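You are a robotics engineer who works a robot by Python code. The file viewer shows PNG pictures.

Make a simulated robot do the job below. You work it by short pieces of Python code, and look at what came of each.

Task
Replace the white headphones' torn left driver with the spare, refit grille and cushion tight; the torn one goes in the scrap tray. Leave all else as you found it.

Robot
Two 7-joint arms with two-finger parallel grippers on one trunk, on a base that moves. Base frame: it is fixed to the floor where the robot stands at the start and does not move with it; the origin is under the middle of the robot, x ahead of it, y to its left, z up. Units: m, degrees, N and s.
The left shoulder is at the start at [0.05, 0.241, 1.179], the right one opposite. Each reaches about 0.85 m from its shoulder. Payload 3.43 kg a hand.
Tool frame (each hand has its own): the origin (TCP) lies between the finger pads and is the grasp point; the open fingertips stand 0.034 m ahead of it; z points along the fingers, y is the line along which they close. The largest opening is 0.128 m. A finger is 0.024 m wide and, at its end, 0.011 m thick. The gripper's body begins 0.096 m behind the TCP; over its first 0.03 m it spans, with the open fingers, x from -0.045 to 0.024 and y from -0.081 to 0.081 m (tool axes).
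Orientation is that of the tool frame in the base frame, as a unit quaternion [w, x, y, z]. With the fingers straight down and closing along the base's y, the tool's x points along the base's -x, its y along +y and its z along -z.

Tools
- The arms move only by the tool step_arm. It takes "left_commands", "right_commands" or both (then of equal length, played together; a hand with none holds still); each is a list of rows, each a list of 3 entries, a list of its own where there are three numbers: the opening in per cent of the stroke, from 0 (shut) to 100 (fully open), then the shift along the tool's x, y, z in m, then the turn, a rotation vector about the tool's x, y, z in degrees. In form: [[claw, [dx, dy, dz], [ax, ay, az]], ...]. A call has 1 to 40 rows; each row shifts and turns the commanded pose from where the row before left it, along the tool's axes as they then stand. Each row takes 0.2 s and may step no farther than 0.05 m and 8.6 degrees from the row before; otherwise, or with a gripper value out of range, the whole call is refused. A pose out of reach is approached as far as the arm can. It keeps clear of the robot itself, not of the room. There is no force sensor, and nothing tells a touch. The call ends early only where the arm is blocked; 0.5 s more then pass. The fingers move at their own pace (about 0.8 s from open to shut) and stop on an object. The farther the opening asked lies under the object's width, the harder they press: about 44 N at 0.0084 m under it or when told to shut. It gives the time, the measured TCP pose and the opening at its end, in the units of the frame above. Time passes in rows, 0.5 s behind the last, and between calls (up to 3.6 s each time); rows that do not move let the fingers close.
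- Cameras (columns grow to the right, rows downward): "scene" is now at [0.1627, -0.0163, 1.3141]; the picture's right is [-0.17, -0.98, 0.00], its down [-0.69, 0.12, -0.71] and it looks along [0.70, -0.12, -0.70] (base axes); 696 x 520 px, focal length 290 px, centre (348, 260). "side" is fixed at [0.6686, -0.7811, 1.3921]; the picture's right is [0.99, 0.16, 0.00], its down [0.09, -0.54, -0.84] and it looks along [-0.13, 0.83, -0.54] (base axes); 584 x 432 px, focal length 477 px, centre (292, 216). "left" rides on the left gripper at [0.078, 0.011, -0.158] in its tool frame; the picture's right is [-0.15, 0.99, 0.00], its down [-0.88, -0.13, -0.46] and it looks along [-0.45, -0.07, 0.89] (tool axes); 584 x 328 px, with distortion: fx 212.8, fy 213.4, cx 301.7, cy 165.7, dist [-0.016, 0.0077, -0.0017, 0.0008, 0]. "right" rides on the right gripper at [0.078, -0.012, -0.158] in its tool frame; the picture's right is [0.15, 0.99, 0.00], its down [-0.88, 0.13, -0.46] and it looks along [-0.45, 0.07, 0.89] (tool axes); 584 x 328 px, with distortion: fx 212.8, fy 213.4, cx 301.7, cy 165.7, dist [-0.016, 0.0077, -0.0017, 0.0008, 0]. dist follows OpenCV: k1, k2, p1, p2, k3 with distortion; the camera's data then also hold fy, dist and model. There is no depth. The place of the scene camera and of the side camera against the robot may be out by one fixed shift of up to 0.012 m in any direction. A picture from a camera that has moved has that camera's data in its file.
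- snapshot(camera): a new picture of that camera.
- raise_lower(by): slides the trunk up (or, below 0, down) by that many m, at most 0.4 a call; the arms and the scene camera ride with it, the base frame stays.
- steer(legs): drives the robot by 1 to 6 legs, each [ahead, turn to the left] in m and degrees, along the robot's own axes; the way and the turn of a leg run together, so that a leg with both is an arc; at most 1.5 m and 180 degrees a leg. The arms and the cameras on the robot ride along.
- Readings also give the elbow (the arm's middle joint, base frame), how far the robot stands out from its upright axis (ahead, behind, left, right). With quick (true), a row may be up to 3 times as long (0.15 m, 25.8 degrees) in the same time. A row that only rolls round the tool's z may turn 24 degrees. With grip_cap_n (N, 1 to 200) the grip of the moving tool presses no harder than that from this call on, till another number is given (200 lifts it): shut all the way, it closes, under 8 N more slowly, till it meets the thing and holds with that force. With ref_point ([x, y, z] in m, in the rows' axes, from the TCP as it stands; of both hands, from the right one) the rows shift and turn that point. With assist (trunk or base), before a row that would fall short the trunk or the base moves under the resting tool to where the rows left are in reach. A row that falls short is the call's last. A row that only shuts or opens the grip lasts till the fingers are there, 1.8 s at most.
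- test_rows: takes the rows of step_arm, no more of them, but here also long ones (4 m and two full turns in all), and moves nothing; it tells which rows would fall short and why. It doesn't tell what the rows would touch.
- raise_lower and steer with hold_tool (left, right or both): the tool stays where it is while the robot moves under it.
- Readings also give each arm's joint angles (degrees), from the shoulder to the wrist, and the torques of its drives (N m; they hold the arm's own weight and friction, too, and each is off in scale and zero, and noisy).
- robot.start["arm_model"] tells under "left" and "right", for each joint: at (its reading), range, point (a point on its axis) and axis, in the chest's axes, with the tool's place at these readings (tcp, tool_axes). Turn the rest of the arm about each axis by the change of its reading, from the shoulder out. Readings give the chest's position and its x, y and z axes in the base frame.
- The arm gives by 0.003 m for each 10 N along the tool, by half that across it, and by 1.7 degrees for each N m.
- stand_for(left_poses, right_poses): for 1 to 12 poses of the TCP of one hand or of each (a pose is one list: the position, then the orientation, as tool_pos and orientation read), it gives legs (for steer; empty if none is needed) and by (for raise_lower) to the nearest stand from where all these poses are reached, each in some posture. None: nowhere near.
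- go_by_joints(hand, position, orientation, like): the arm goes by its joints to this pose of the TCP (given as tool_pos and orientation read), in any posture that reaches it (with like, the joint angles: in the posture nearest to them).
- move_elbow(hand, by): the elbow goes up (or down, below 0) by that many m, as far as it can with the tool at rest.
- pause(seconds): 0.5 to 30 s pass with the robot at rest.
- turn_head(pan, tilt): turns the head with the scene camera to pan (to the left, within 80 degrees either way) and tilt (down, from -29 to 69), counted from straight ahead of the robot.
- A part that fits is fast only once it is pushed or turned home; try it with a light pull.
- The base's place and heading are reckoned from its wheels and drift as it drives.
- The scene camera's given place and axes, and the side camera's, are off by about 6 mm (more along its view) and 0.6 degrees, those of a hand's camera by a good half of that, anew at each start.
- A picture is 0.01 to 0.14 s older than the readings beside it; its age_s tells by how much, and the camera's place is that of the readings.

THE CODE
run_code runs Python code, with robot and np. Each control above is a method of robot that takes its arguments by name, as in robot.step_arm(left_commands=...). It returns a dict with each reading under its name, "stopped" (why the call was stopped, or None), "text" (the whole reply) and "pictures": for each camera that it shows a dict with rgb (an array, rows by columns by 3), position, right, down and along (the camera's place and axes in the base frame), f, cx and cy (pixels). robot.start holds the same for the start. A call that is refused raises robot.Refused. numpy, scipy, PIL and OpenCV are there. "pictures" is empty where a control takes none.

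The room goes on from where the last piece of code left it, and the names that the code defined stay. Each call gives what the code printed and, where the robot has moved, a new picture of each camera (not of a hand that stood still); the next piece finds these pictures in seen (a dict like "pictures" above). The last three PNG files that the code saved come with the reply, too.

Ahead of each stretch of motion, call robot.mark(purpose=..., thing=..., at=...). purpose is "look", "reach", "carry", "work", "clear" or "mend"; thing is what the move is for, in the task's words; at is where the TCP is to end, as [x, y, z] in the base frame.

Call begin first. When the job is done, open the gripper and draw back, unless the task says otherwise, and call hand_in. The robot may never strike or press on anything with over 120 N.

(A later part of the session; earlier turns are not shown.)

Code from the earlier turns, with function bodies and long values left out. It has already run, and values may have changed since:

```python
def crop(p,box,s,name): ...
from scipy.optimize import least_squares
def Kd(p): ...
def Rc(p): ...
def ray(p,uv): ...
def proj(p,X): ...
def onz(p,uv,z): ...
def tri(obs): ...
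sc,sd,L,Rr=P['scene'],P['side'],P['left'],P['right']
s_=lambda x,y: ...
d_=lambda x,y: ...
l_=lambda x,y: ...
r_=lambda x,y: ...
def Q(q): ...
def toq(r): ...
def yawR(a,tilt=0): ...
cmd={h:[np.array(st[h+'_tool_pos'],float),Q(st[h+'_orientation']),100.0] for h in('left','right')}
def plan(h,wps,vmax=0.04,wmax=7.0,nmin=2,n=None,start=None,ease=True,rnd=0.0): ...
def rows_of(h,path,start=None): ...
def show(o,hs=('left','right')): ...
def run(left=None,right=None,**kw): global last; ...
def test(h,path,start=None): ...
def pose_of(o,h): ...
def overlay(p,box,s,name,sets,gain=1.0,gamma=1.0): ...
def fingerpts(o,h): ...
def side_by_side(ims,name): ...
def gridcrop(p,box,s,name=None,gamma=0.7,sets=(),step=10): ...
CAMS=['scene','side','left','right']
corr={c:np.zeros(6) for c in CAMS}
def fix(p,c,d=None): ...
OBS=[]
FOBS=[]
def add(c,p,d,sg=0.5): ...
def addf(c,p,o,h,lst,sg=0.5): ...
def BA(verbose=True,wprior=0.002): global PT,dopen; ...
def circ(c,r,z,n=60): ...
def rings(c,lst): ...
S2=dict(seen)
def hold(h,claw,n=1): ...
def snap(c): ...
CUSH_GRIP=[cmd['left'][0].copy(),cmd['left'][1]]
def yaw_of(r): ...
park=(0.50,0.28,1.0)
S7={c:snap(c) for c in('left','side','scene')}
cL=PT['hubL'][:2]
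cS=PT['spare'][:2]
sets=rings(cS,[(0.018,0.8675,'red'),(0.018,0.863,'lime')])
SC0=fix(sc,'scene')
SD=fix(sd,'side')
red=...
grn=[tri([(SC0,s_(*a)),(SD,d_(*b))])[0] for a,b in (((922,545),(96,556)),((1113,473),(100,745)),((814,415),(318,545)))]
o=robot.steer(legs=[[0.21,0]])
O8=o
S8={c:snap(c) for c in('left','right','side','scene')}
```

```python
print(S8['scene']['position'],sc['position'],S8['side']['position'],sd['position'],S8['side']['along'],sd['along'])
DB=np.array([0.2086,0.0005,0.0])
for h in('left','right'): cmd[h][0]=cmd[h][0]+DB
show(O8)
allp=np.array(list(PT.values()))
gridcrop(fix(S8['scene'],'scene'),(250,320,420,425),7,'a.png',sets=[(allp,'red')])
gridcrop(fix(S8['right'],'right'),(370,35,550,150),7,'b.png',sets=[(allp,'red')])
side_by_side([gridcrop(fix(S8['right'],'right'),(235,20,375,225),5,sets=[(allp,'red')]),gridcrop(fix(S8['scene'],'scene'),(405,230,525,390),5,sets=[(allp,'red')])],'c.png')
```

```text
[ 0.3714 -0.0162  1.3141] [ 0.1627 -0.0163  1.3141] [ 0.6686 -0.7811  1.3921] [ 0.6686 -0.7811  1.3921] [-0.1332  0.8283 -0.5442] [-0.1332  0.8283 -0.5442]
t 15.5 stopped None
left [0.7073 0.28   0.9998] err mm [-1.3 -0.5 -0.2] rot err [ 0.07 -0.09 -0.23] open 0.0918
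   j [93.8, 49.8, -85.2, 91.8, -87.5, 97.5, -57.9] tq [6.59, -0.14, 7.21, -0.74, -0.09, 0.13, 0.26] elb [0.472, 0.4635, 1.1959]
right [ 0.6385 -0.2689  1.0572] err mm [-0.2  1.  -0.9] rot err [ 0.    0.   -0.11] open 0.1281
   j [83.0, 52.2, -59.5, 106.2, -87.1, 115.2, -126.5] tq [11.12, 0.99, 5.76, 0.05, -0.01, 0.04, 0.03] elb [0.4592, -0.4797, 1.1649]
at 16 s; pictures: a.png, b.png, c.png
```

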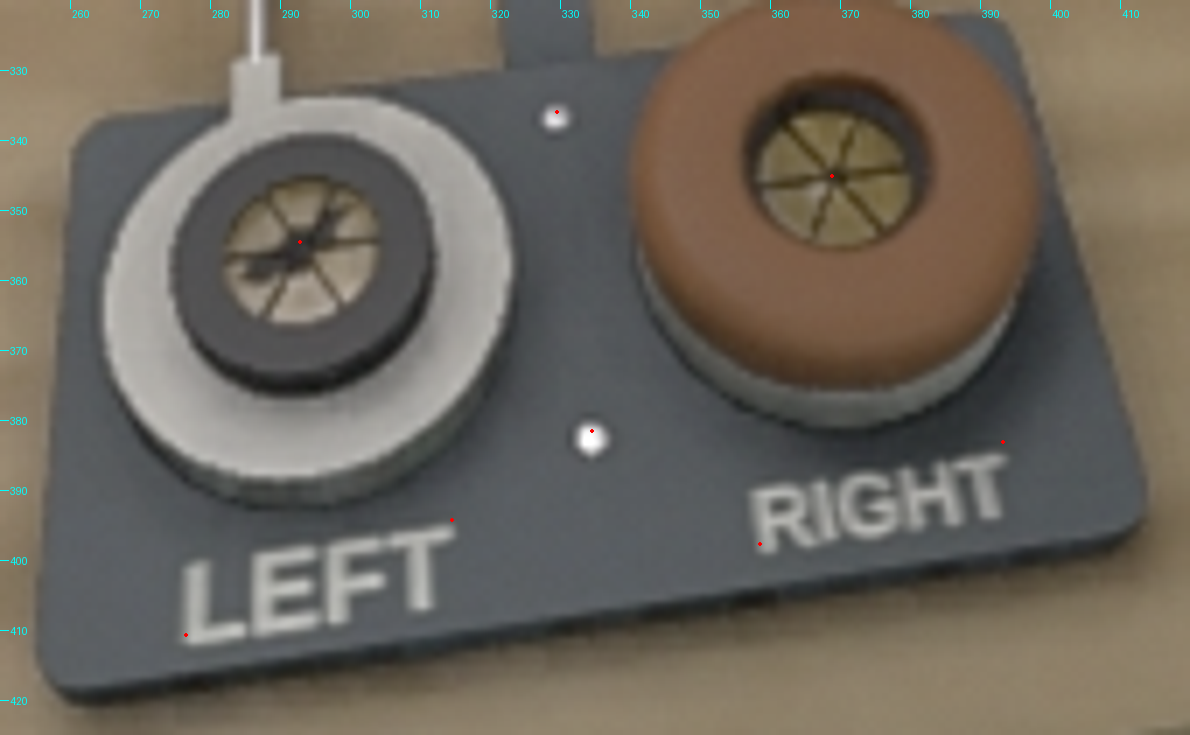

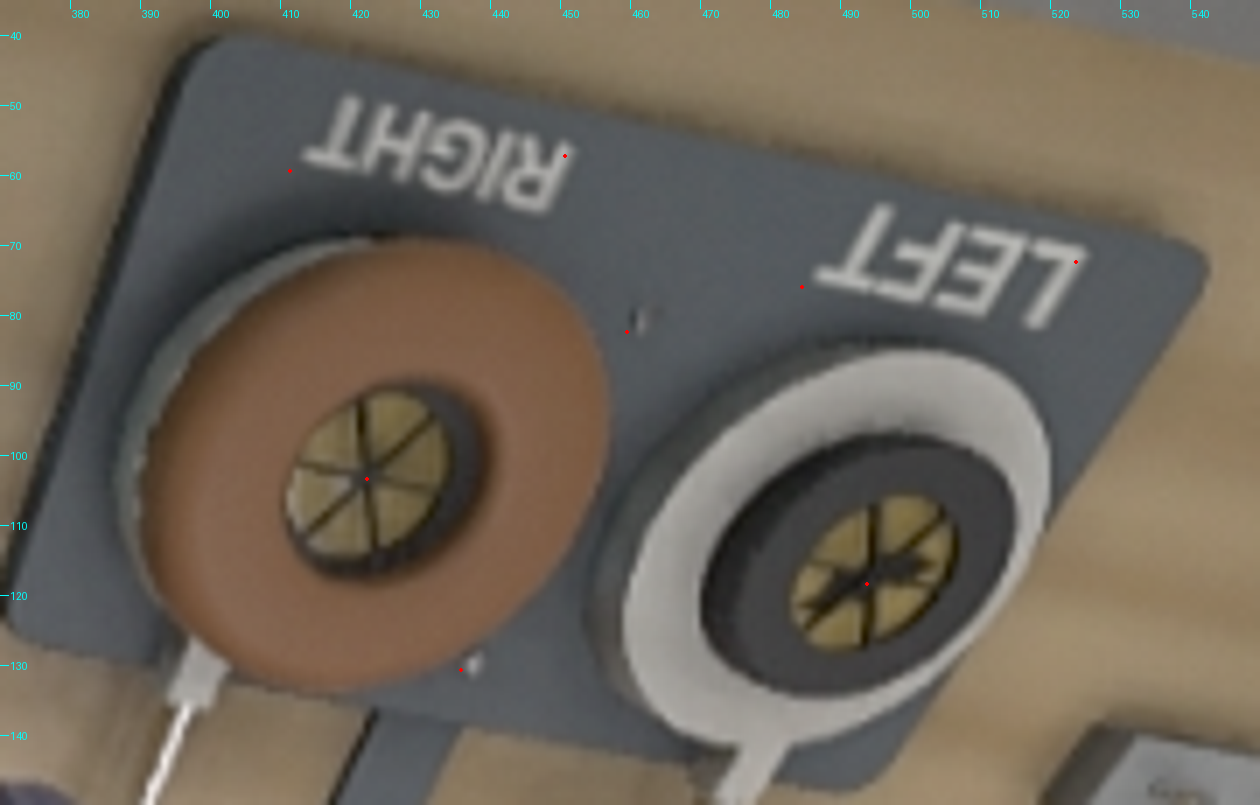

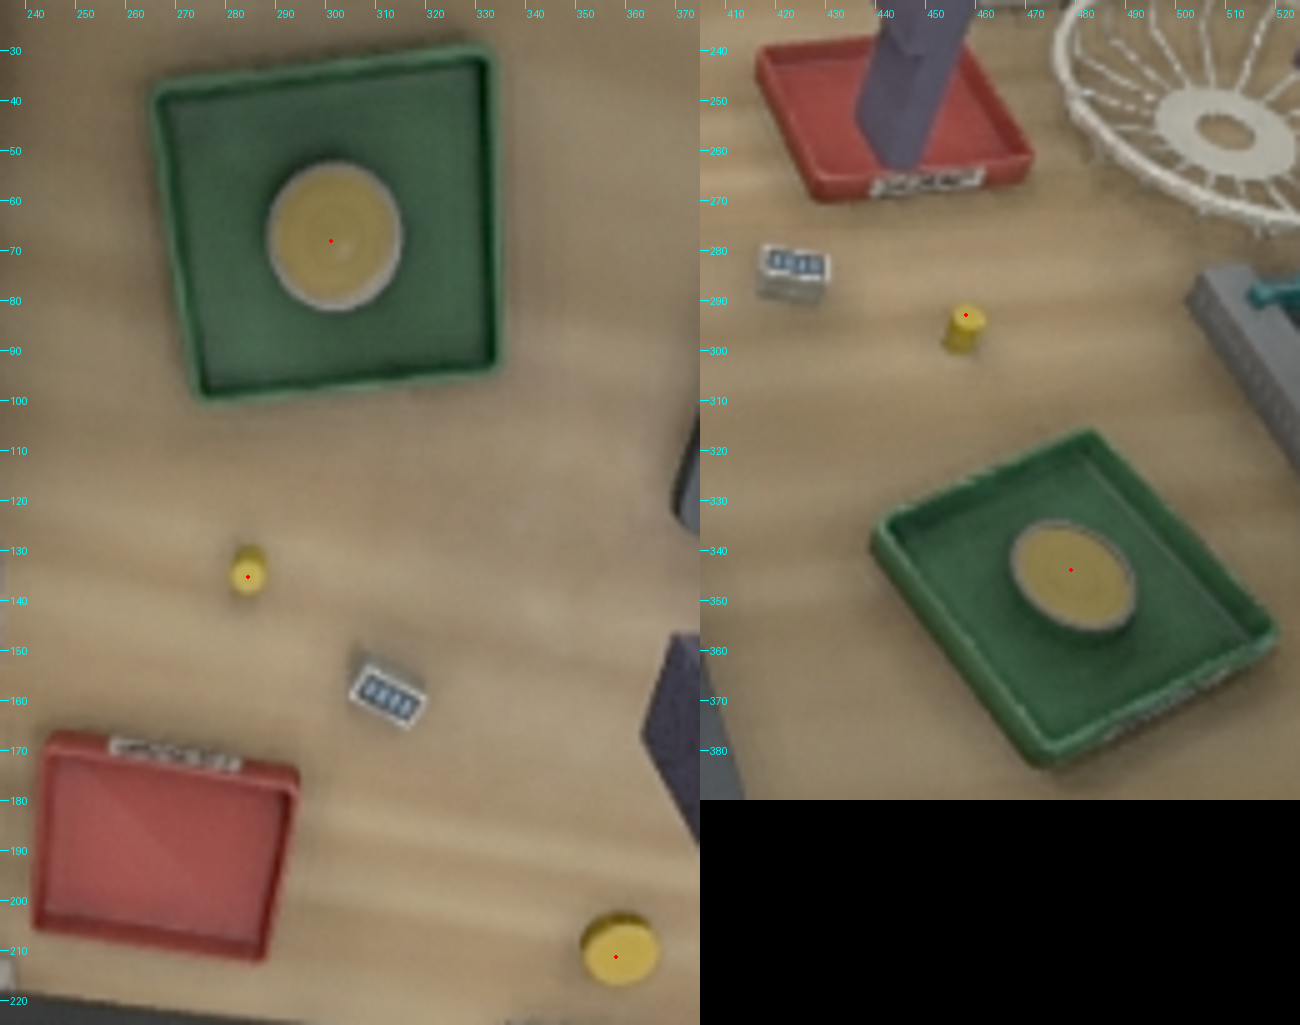

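```python
OLD={id(p) for c,p,k,uv,s in OBS}|{id(f[1]) for f in FOBS}
a_=lambda x,y:(250+x/7,320+y/7); b_=lambda x,y:(370+x/7,35+y/7)
add('scene',S8['scene'],dict(sr=a_(556,117),sf=a_(591,439),Lb=a_(186,645),Tl=a_(454,526),Rb=a_(760,554),Tr=a_(1005,455),hubL2=a_(300,248),hubR2=a_(834,178),spare=(405+(1074-700)/5,230+576/5),pin=(405+(968-700)/5,230+318/5)),0.4)
add('right',S8['right'],dict(Lb=b_(1089,248),Tl=b_(812,279),Rb=b_(576,146),Tr=b_(302,160),hubL2=b_(870,577),hubR2=b_(365,474),spare=(235+335/5,20+236/5),pin=(235+248/5,20+578/5),disc=(235+622/5,20+955/5)),0.5)
add('side',S7['side'],dict(hubL2=(322.4,203.3)),1.0); OLD.add(id(S7['side']))
poff={}
def BA(verbose=True,wprior=0.005):
    global PT,dopen,boff
    names=sorted({o[2] for o in OBS})
    X0=[PT[n] if n in PT else tri([(fix(p,c),uv) for c,p,k,uv,s in OBS if k==n])[0] for n in names]
    hp=sorted({id(p) for c,p,k,uv,s in OBS if c in('left','right')})
    x0=np.r_[np.concatenate([corr[c] for c in CAMS]),dopen,0,0,np.zeros(3*len(hp)),np.ravel(X0)]
    n0=28+3*len(hp)
    pri={'scene':[.006,.006,.009]+[.008]*3,'side':[.006,.006,.009]+[.008]*3,'left':[.002,.002,.004]+[.005]*3,'right':[.002,.002,.004]+[.005]*3}
    def res(x,det=False):
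        C={c:x[6*i:6*i+6] for i,c in enumerate(CAMS)};do={'left':x[24],'right':x[25]};bo=np.r_[x[26:28],0]
        po=dict(zip(hp,x[28:n0].reshape(-1,3)));X=dict(zip(names,x[n0:].reshape(-1,3)))
        r=[C[c]/np.array(pri[c]) for c in CAMS]+[x[24:26]/wprior,x[26:28]/0.002,x[28:n0]/0.0007];D=[];cache={}
        def F(p,c):
            if id(p) not in cache: cache[id(p)]=fix(p,c,C[c])
            return cache[id(p)]
        for c,p,k,uv,s in OBS:
            sh=(bo if id(p) in OLD and c!='side' else 0)+po.get(id(p),0)
            e=proj(F(p,c),X[k]-sh)[0]-uv;r.append(e/s);D.append((c,k,e.round(1)))
        for c,p,o,h,k,uv,s in FOBS:
            pp,rr=pose_of(o,h);Y=pp+rr.apply([k[0],k[1]*(o[h+'_opening']/2+do[h]/2+k[2]),k[3]])
            if c=='side' and id(p) in OLD: Y=Y+bo
            e=proj(F(p,c),Y)[0]-uv;r.append(e/s);D.append((c,(h,)+k,e.round(1)))
        return D if det else np.concatenate(r)
    s=least_squares(res,x0,x_scale=0.003,loss='soft_l1',f_scale=2,max_nfev=30)
    for i,c in enumerate(CAMS):
        corr[c]=s.x[6*i:6*i+6];print(c,(corr[c][:3]*1000).round(1),np.degrees(corr[c][3:]).round(2))
    dopen=s.x[24:26];boff=np.r_[s.x[26:28],0];print('dopen',dopen.round(4),'boff',boff.round(4),'cost',round(s.cost,1))
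    poff.update(dict(zip(hp,s.x[28:n0].reshape(-1,3))))
    PT=dict(zip(names,s.x[n0:].reshape(-1,3)))
    for n in names: print(n,PT[n].round(4))
    if verbose:
        for d in res(s.x,True):
            if np.abs(d[2]).max()>0.8: print(d)
BA()
cL=PT['hubL2'][:2]
path=plan('right',[((cL[0],cL[1],0.97),yawR(-90),60),((cL[0],cL[1],0.912),None,55)],vmax=0.04,wmax=8,rnd=0.5)
print(len(path));t=test('right',path)
t=test('right',[(np.r_[cL,0.97],yawR(-90),55),(np.r_[cL,0.912],yawR(-90),55)]+[(np.r_[cL,0.912],yawR(a),55) for a in range(-70,111,20)])
```

```text
scene [-0.7 -0.5  2.8] [-0.13  0.4  -0.11]
side [-1.3 -0.3 -4.3] [-0.52 -0.01 -0.15]
left [-0.1  3.   5.2] [-0.13 -0.07  0.27]
right [-0.4 -1.  -2.2] [-0.13 -0.11 -0.2 ]
dopen [0.0033 0.0023] boff [-0.0018  0.0001  0.    ] cost 27.5
Lb [0.5295 0.0574 0.8628]
Rb [ 0.5264 -0.0624  0.8628]
Tl [0.5432 0.0012 0.8627]
Tr [ 0.5374 -0.1194  0.8634]
disc [ 0.8306 -0.1191  0.8589]
hubL [0.5987 0.0278 0.889 ]
hubL2 [0.5996 0.0277 0.8874]
hubR [ 0.5936 -0.0922  0.889 ]
hubR2 [ 0.595  -0.0933  0.8879]
pin [ 0.6827 -0.2936  0.8686]
sf [ 0.5573 -0.0307  0.8608]
spare [ 0.574  -0.2802  0.8676]
sr [ 0.6372 -0.0337  0.8613]
('scene', ('left', -0.012, -1, 0, 0.034), array([-0.8, -1. ]))
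('side', ('left', 0.012, -1, 0, 0.034), array([-0.1,  1. ]))
15
every row is in reach
right hand would fall short: row 11, 12 (row 11: joint 7 at its end (1 is at the shoulder); short by 0.0 m and 10.0 degrees; another posture of the arm reaches the last pose; with assist the robot looks for a place from which the rows are in reach)
at 16 s; pictures: scene, side
```

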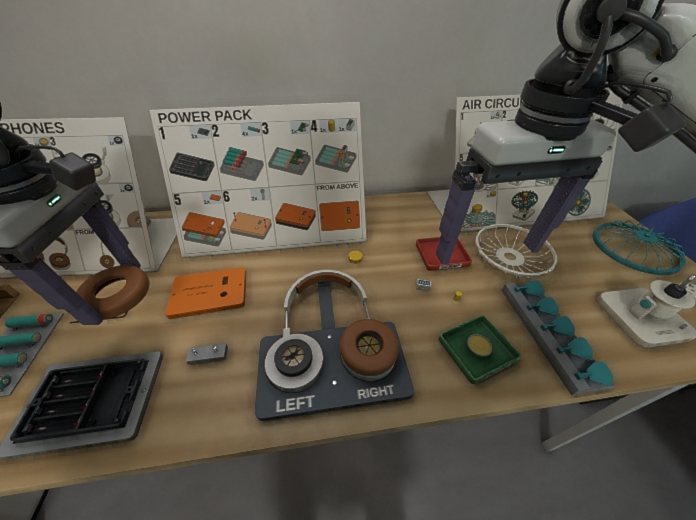

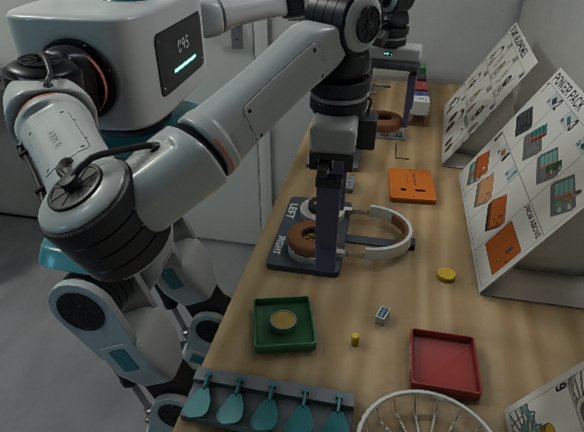

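```python
tgt=np.r_[cL,0.918]
robot.mark(purpose="reach",thing="left grille",at=[float(cL[0]),float(cL[1]),0.912])
p1=plan('right',[((cL[0],cL[1],0.965),yawR(-90),58),(tgt,None,56)],vmax=0.035,wmax=8,rnd=0.5)
o=run(right=p1)
O9=o;S9={c:snap(c) for c in('right','side','scene')}
sets=rings(cL,[(0.045,0.876,'red'),(0.028,0.877,'lime'),(0.028,0.8865,'yellow')])+[(fingerpts(o,'right'),'cyan')]
gridcrop(fix(S9['right'],'right'),(225,75,385,205),7,'a.png',sets=sets)
side_by_side([gridcrop(fix(S9['side'],'side'),(295,170,355,230),10,sets=sets),gridcrop(fix(S9['scene'],'scene'),(255,320,335,400),7.5,sets=sets)],'b.png')
```

```text
t 19.3 stopped None
right [0.5999 0.0273 0.9165] err mm [ 0.3 -0.4 -1.5] rot err [-0.16  0.16 -0.32] open 0.0718
   j [85.8, 9.0, -90.2, 96.4, -94.1, 89.7, -2.4] tq [12.47, -0.9, 6.57, 0.32, -0.04, -0.04, 0.08] elb [0.5681, -0.2703, 1.1569]
at 19 s; pictures: scene, right, side, a.png, b.png
```

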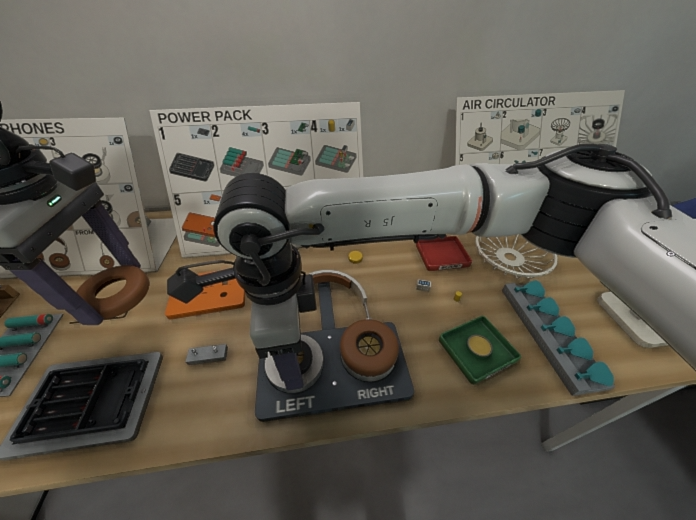

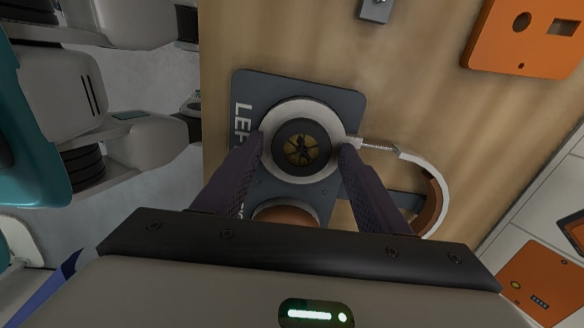

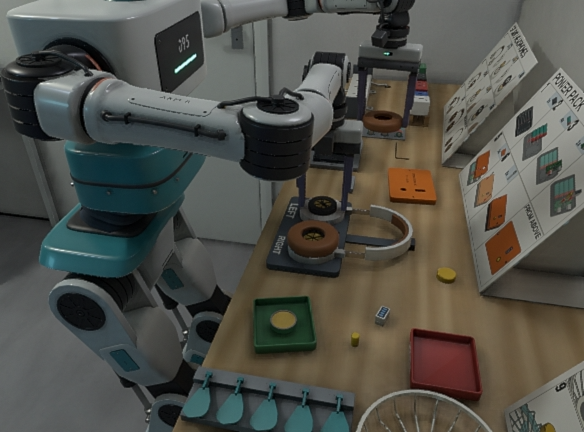

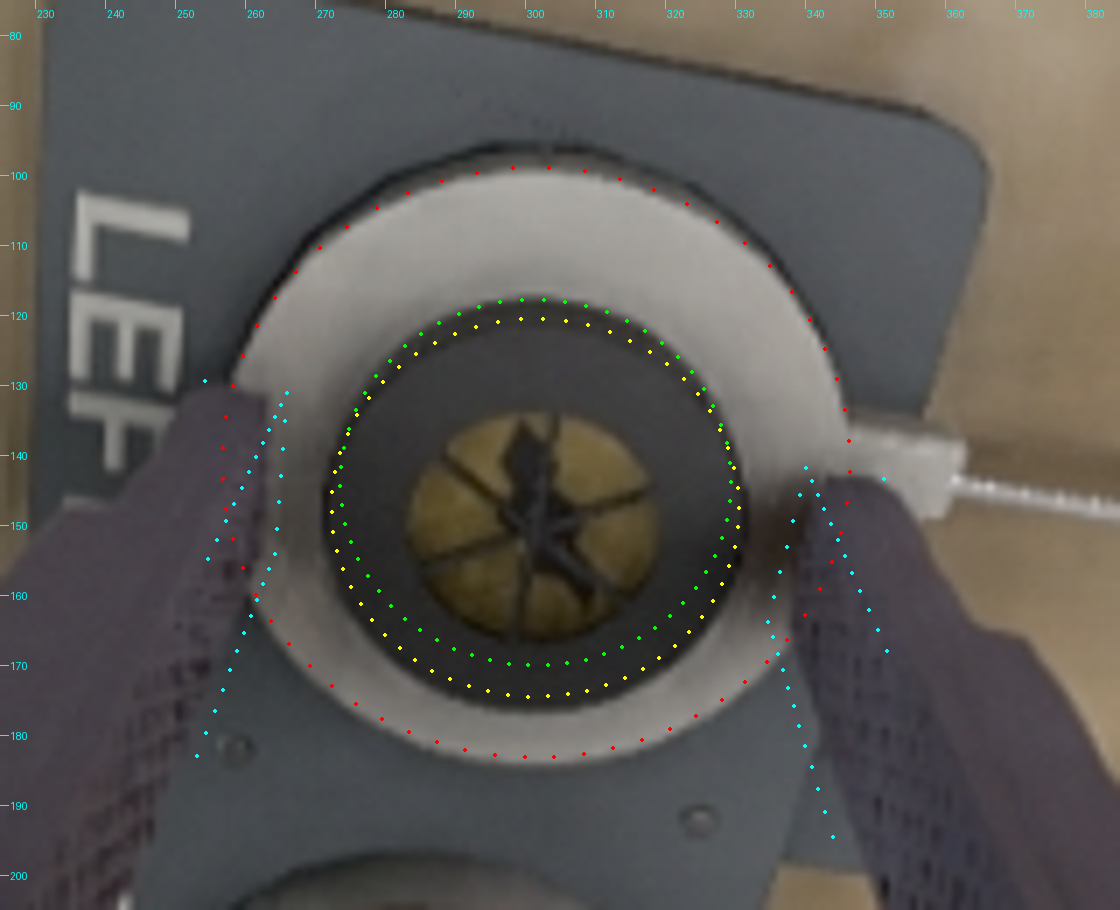

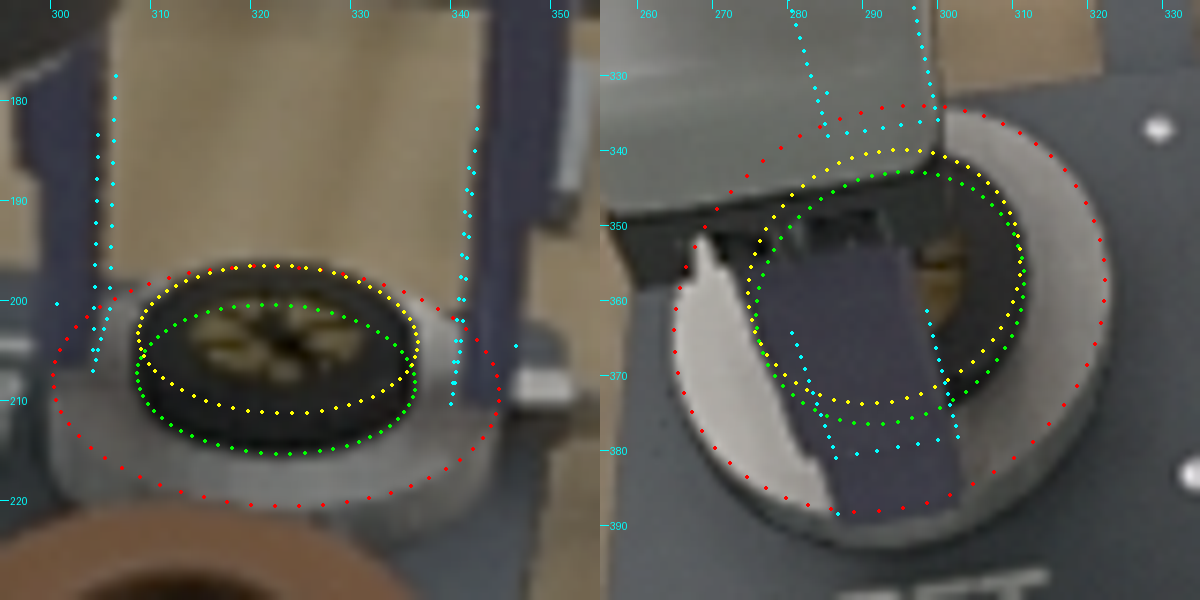

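```python
g=np.array([cL[0],cL[1]-0.0004,0.9138])
robot.mark(purpose="reach",thing="left grille",at=g.tolist())
o=run(right=plan('right',[(g,None,56)],n=2)+[(g,cmd['right'][1],0)],grip_cap_n=35)
O10=o;S10={c:snap(c) for c in('right','side')}
GR_GRIP=g.copy()
robot.mark(purpose="work",thing="left grille",at=g.tolist())
o=run(right=plan('right',[(None,yawR(-78),0)],n=3))
O11=o;S11={c:snap(c) for c in('right','side')}
side_by_side([gridcrop(S10['right'],(235,85,375,205),4.5),gridcrop(S11['right'],(235,85,375,205),4.5)],'a.png')
side_by_side([gridcrop(S10['side'],(280,175,380,275),6),gridcrop(S11['side'],(280,175,380,275),6)],'b.png')
```

```text
t 20.9 stopped None
right [0.5998 0.0283 0.9114] err mm [ 0.2  1.  -2.4] rot err [-0.    0.16 -0.49] open 0.0571
   j [85.3, 9.0, -90.5, 96.2, -94.5, 89.3, -2.5] tq [12.84, 0.46, 6.05, -0.07, -0.28, 0.52, -0.01] elb [0.5655, -0.2703, 1.1543]
t 21.8 stopped None
right [0.5996 0.0288 0.9122] err mm [ 0.   1.5 -1.6] rot err [-0.02  0.16 -0.55] open 0.0571
   j [85.6, 9.1, -90.8, 96.4, -94.3, 89.1, -14.3] tq [13.64, 1.06, 5.82, 0.3, -0.53, 0.48, -0.14] elb [0.568, -0.2716, 1.1564]
at 22 s; pictures: scene, right, side, a.png, b.png
```

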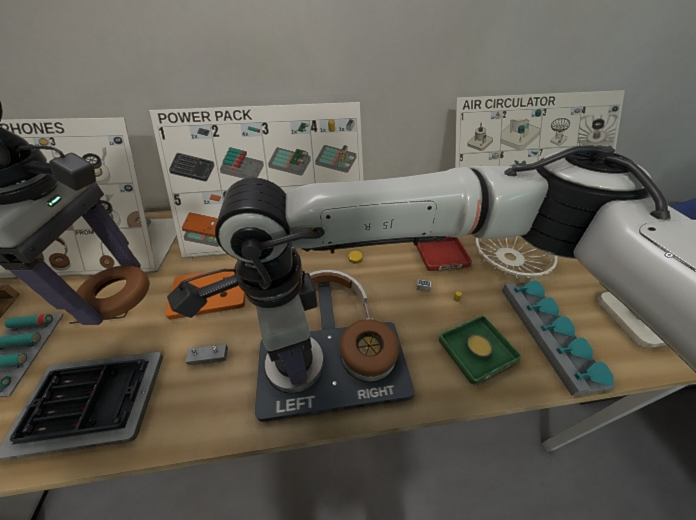

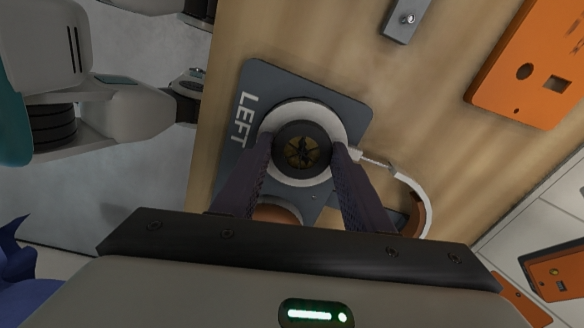

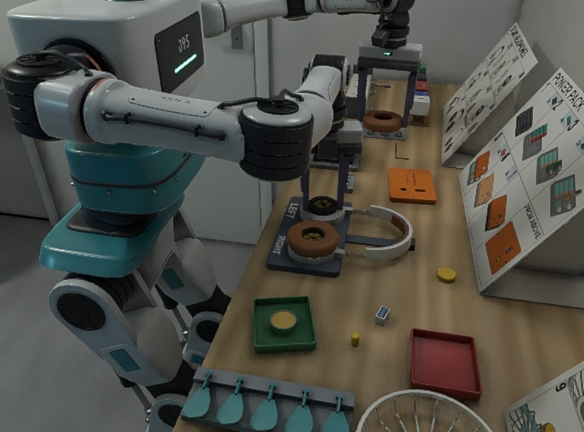

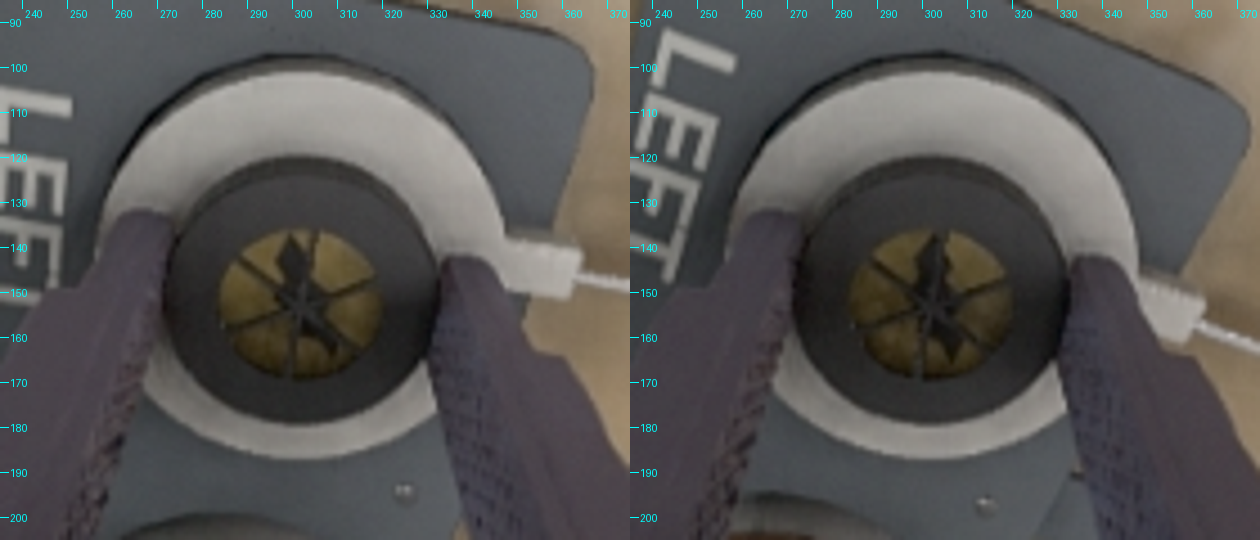

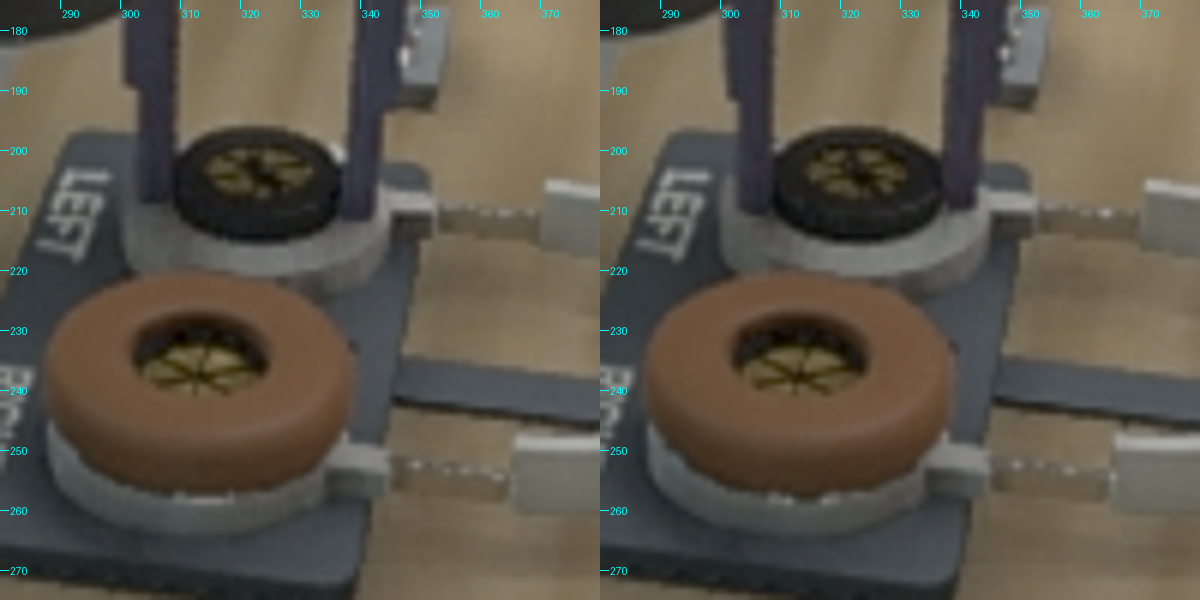

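```python
def turn(h,to,dz=0.0,step=12,claw=0):
    p,r,c=cmd[h];a0=yaw_of(r)
    a0=YAW[h]
    N=max(2,int(np.ceil(abs(to-a0)/step))+1)
    w=np.ones(N)
    if N>=3: w[0]=w[-1]=0.5
    f=np.cumsum(w)/w.sum();YAW[h]=to
    return [(p+[0,0,dz*k],yawR(a0+(to-a0)*k),claw) for k in f]
YAW={'left':80,'right':-78}
robot.mark(purpose="work",thing="left grille",at=GR_GRIP.tolist())
o=run(right=turn('right',-30,step=8))
O12=o;S12={c:snap(c) for c in('right','side')}
if abs(o['right_joint torques'][6])<0.5:
    o=run(right=plan('right',[(GR_GRIP+[0,0,0.0045],None,0)],n=3))
O13=o;S13={c:snap(c) for c in('right','side')}
side_by_side([gridcrop(S12['right'],(235,85,375,205),4.5),gridcrop(S13['right'],(235,85,375,205),4.5)],'a.png')
side_by_side([gridcrop(S12['side'],(280,175,380,275),6),gridcrop(S13['side'],(280,175,380,275),6)],'b.png')
```

```text
t 23.6 stopped None
right [0.5996 0.0285 0.9124] err mm [ 0.   1.2 -1.4] rot err [-0.05  0.25 -0.02] open 0.0571
   j [86.4, 9.1, -91.7, 96.4, -93.6, 88.2, -62.6] tq [13.82, 1.44, 6.01, -0.29, -0.6, 0.42, 0.01] elb [0.5683, -0.2683, 1.1594]
t 24.6 stopped None
right [0.6003 0.0267 0.9158] err mm [ 0.7 -0.6 -2.5] rot err [ 0.22 -0.06 -0.13] open 0.0571
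   j [86.7, 9.5, -91.3, 97.1, -93.5, 88.2, -62.4] tq [14.16, -0.62, 6.77, -0.11, -0.1, 0.39, 0.01] elb [0.5693, -0.2744, 1.1614]
at 25 s; pictures: scene, right, side, a.png, b.png
```

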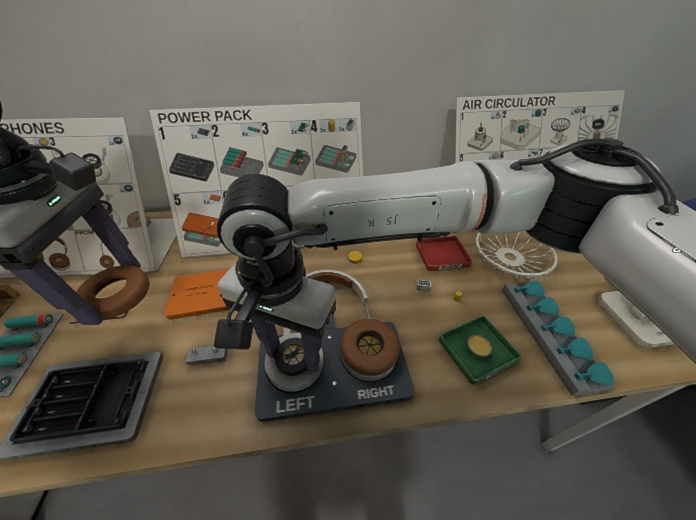

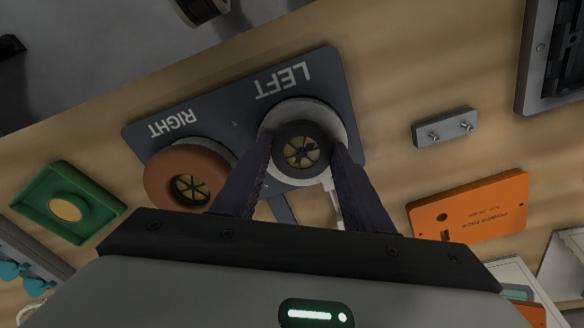

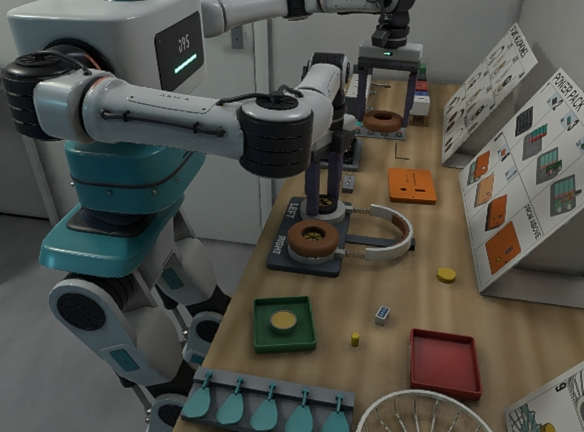

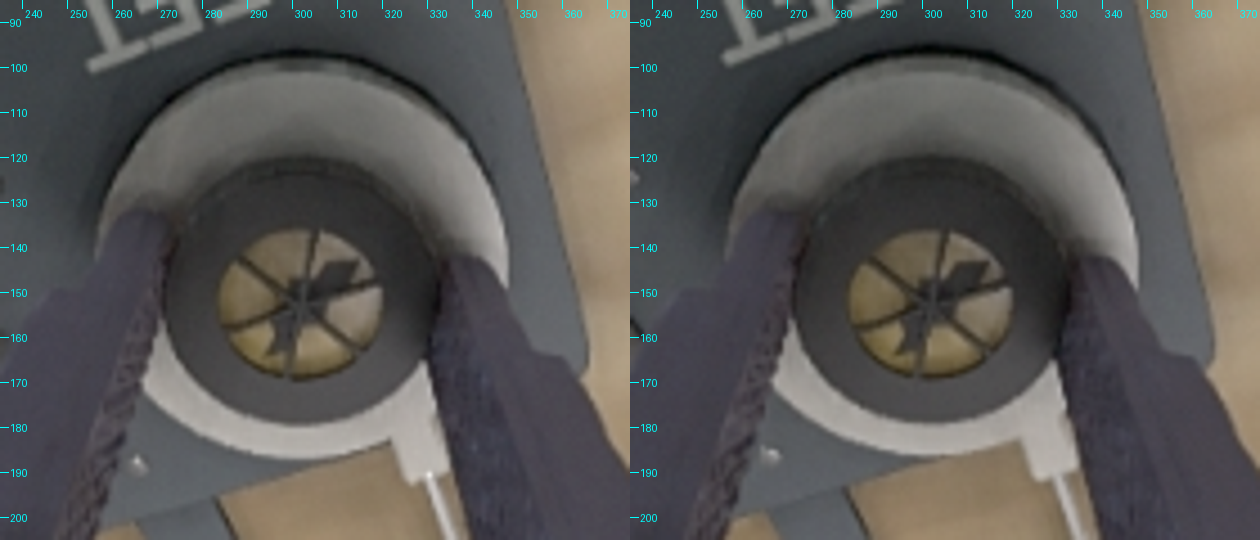

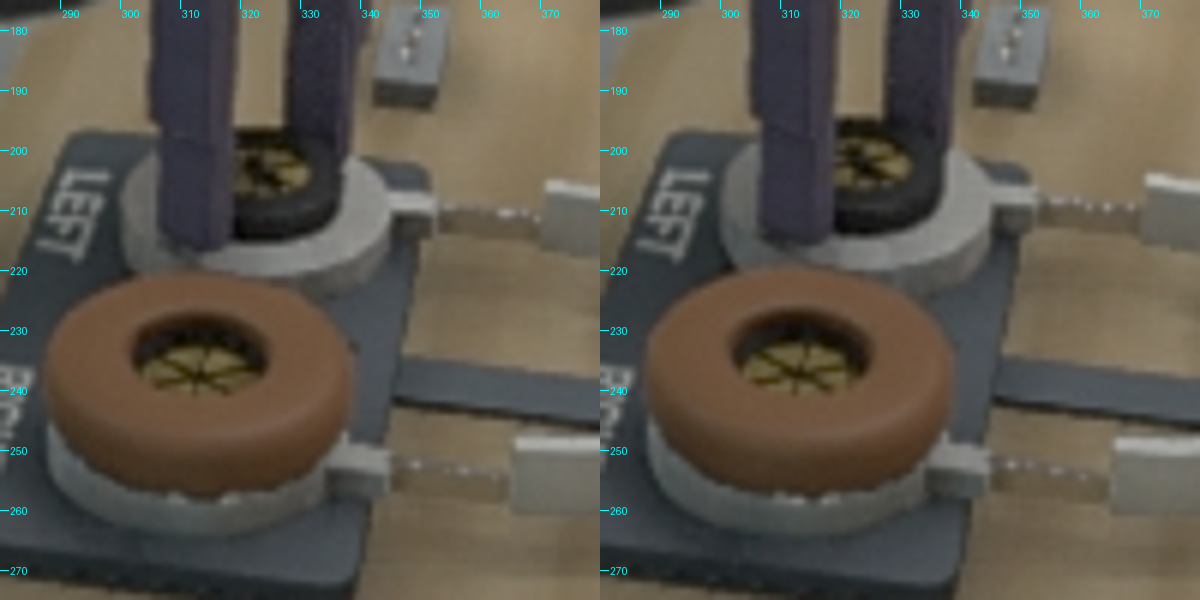

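```python
robot.mark(purpose="work",thing="left grille",at=(GR_GRIP+[0,0,0.001]).tolist())
path=[(GR_GRIP+[0,0,0.0025],yawR(-28),0),(GR_GRIP+[0,0,0.0005],yawR(-22),0)]
ys=np.linspace(-22,70,7)[1:]
path+=[(GR_GRIP+[0,0,0.0005+0.0005*(i+1)/6],yawR(y),0) for i,y in enumerate(ys)]+[(GR_GRIP+[0,0,0.001],yawR(75),0)]
# pure rolls may be 24 deg a row; keep the shifts on the small-turn rows
path=[(GR_GRIP+[0,0,0.0028],yawR(-28),0),(GR_GRIP+[0,0,0.0008],yawR(-22),0)]+[(GR_GRIP+[0,0,0.0008],yawR(y),0) for y in ys]+[(GR_GRIP+[0,0,0.001],yawR(75),0)]
o=run(right=path);YAW['right']=75
O14=o;S14={c:snap(c) for c in('right','side')}
if abs(o['right_joint torques'][6])<0.5:
    o=run(right=plan('right',[(GR_GRIP+[0,0,0.0055],None,0)],n=3))
O15=o;S15={c:snap(c) for c in('right','side')}
side_by_side([gridcrop(S14['right'],(235,85,375,205),4.5),gridcrop(S15['right'],(235,85,375,205),4.5)],'a.png')
side_by_side([gridcrop(S14['side'],(280,175,380,275),6),gridcrop(S15['side'],(280,175,380,275),6)],'b.png')
```

```text
t 26.9 stopped None
right [0.6001 0.0274 0.913 ] err mm [ 0.5  0.1 -1.8] rot err [ 0.    0.   -0.11] open 0.0571
   j [87.8, 9.2, -93.1, 96.6, -92.5, 86.9, -167.5] tq [13.15, -0.7, 6.21, -0.08, -0.16, 0.17, 0.03] elb [0.5672, -0.2711, 1.1649]
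t 27.8 stopped None
right [0.6004 0.0267 0.9172] err mm [ 0.8 -0.6 -2.1] rot err [ 0.34  0.12 -0.11] open 0.0571
   j [88.1, 9.3, -92.6, 96.7, -92.1, 87.1, -167.5] tq [14.14, -0.58, 7.03, -0.11, 0.0, 0.18, 0.07] elb [0.5678, -0.2718, 1.1657]
at 28 s; pictures: scene, right, side, a.png, b.png
```

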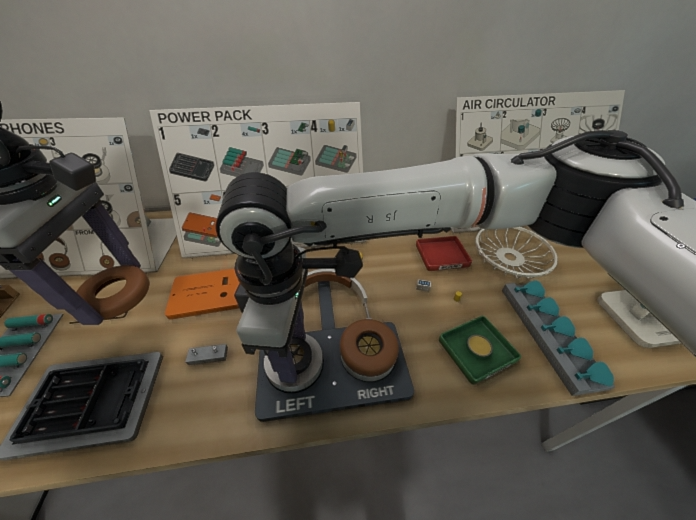

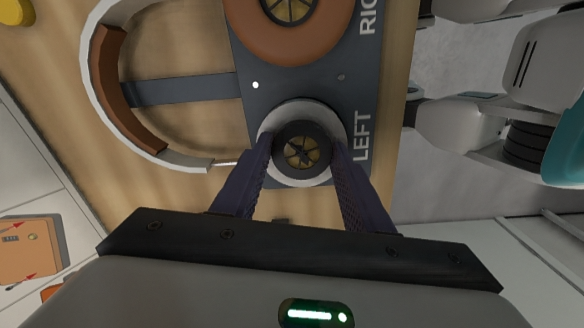

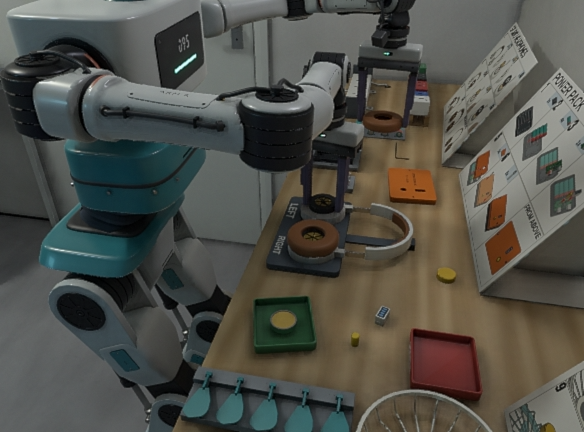

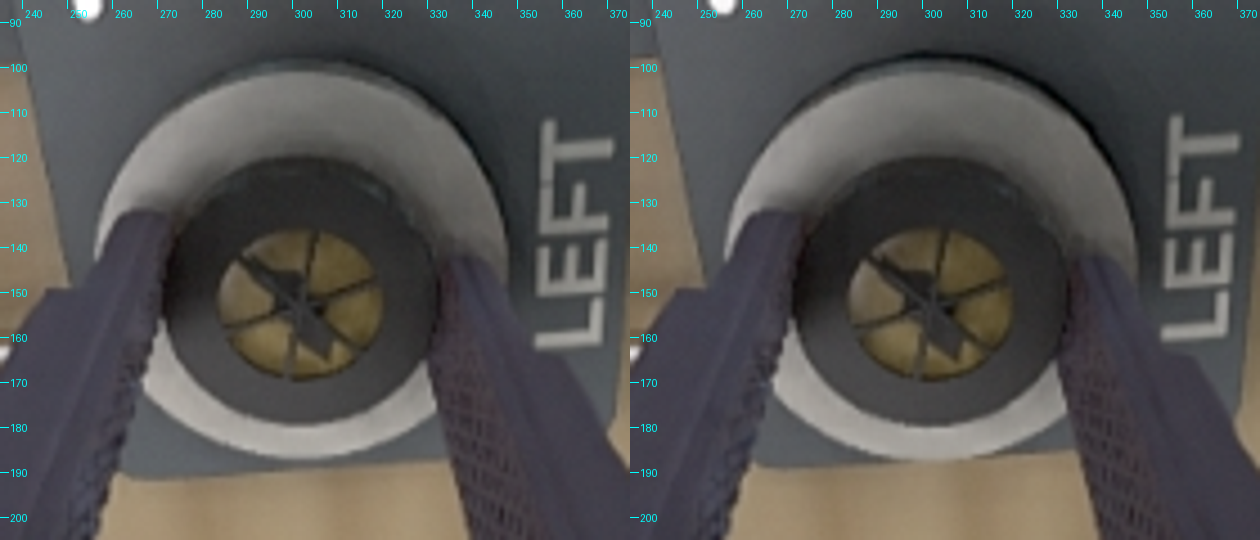

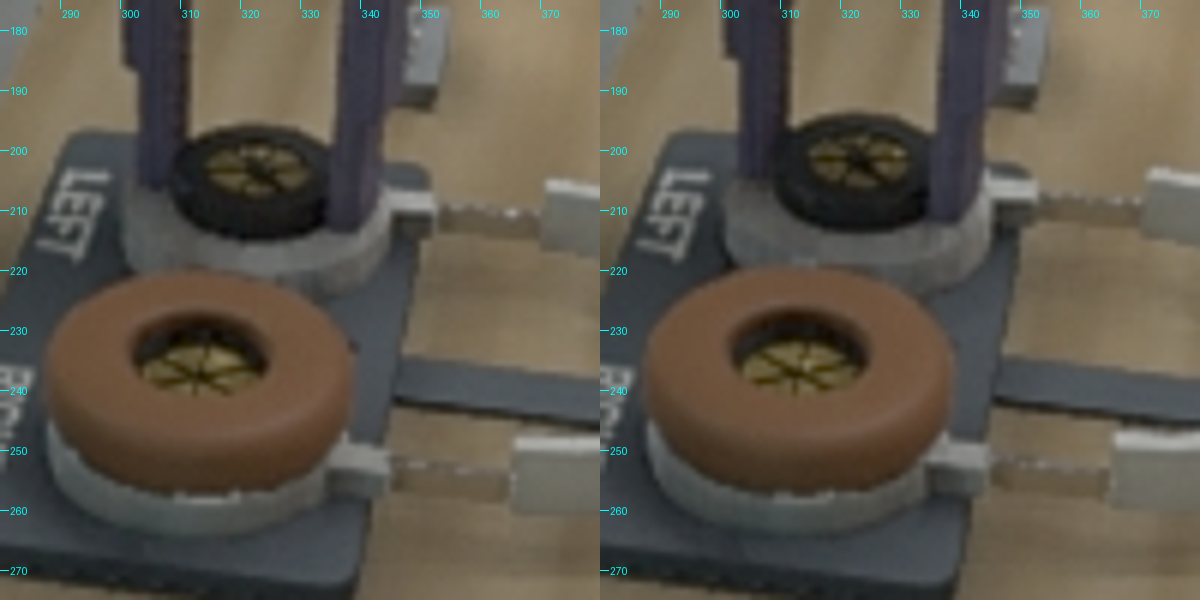

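```python
g1=GR_GRIP+[0,0,0.001]
robot.mark(purpose="work",thing="left grille",at=g1.tolist())
p=plan('right',[(g1,None,0)],n=2)+[(g1,yawR(75),54)]
ys=np.r_[65,np.linspace(44,-224,13),-245,-255]
p+=[(g1,yawR(y),54) for y in ys]
t=test('right',p)
if 'every row' in t['text']:
    o=run(right=p);YAW['right']=-255
    O16=o;S16={c:snap(c) for c in('right','side')}
    sets=rings(cL,[(0.045,0.876,'red'),(0.029,0.8875,'yellow')])
    gridcrop(fix(S16['right'],'right'),(235,85,375,205),7,'a.png',sets=sets)
    side_by_side([gridcrop(S9['side'],(295,185,355,235),10),gridcrop(S16['side'],(295,185,355,235),10)],'b.png')
```

```text
every row is in reach
t 32.4 stopped None
right [0.5995 0.0277 0.9137] err mm [-0.1  0.4 -1.1] rot err [ 0.25 -0.05 -0.3 ] open 0.0691
   j [81.3, 9.3, -86.6, 96.7, -98.4, 92.7, 162.1] tq [12.22, -0.39, 6.41, 1.03, -0.07, 0.08, 0.03] elb [0.5657, -0.2704, 1.1356]
at 32 s; pictures: scene, right, side, a.png, b.png
```

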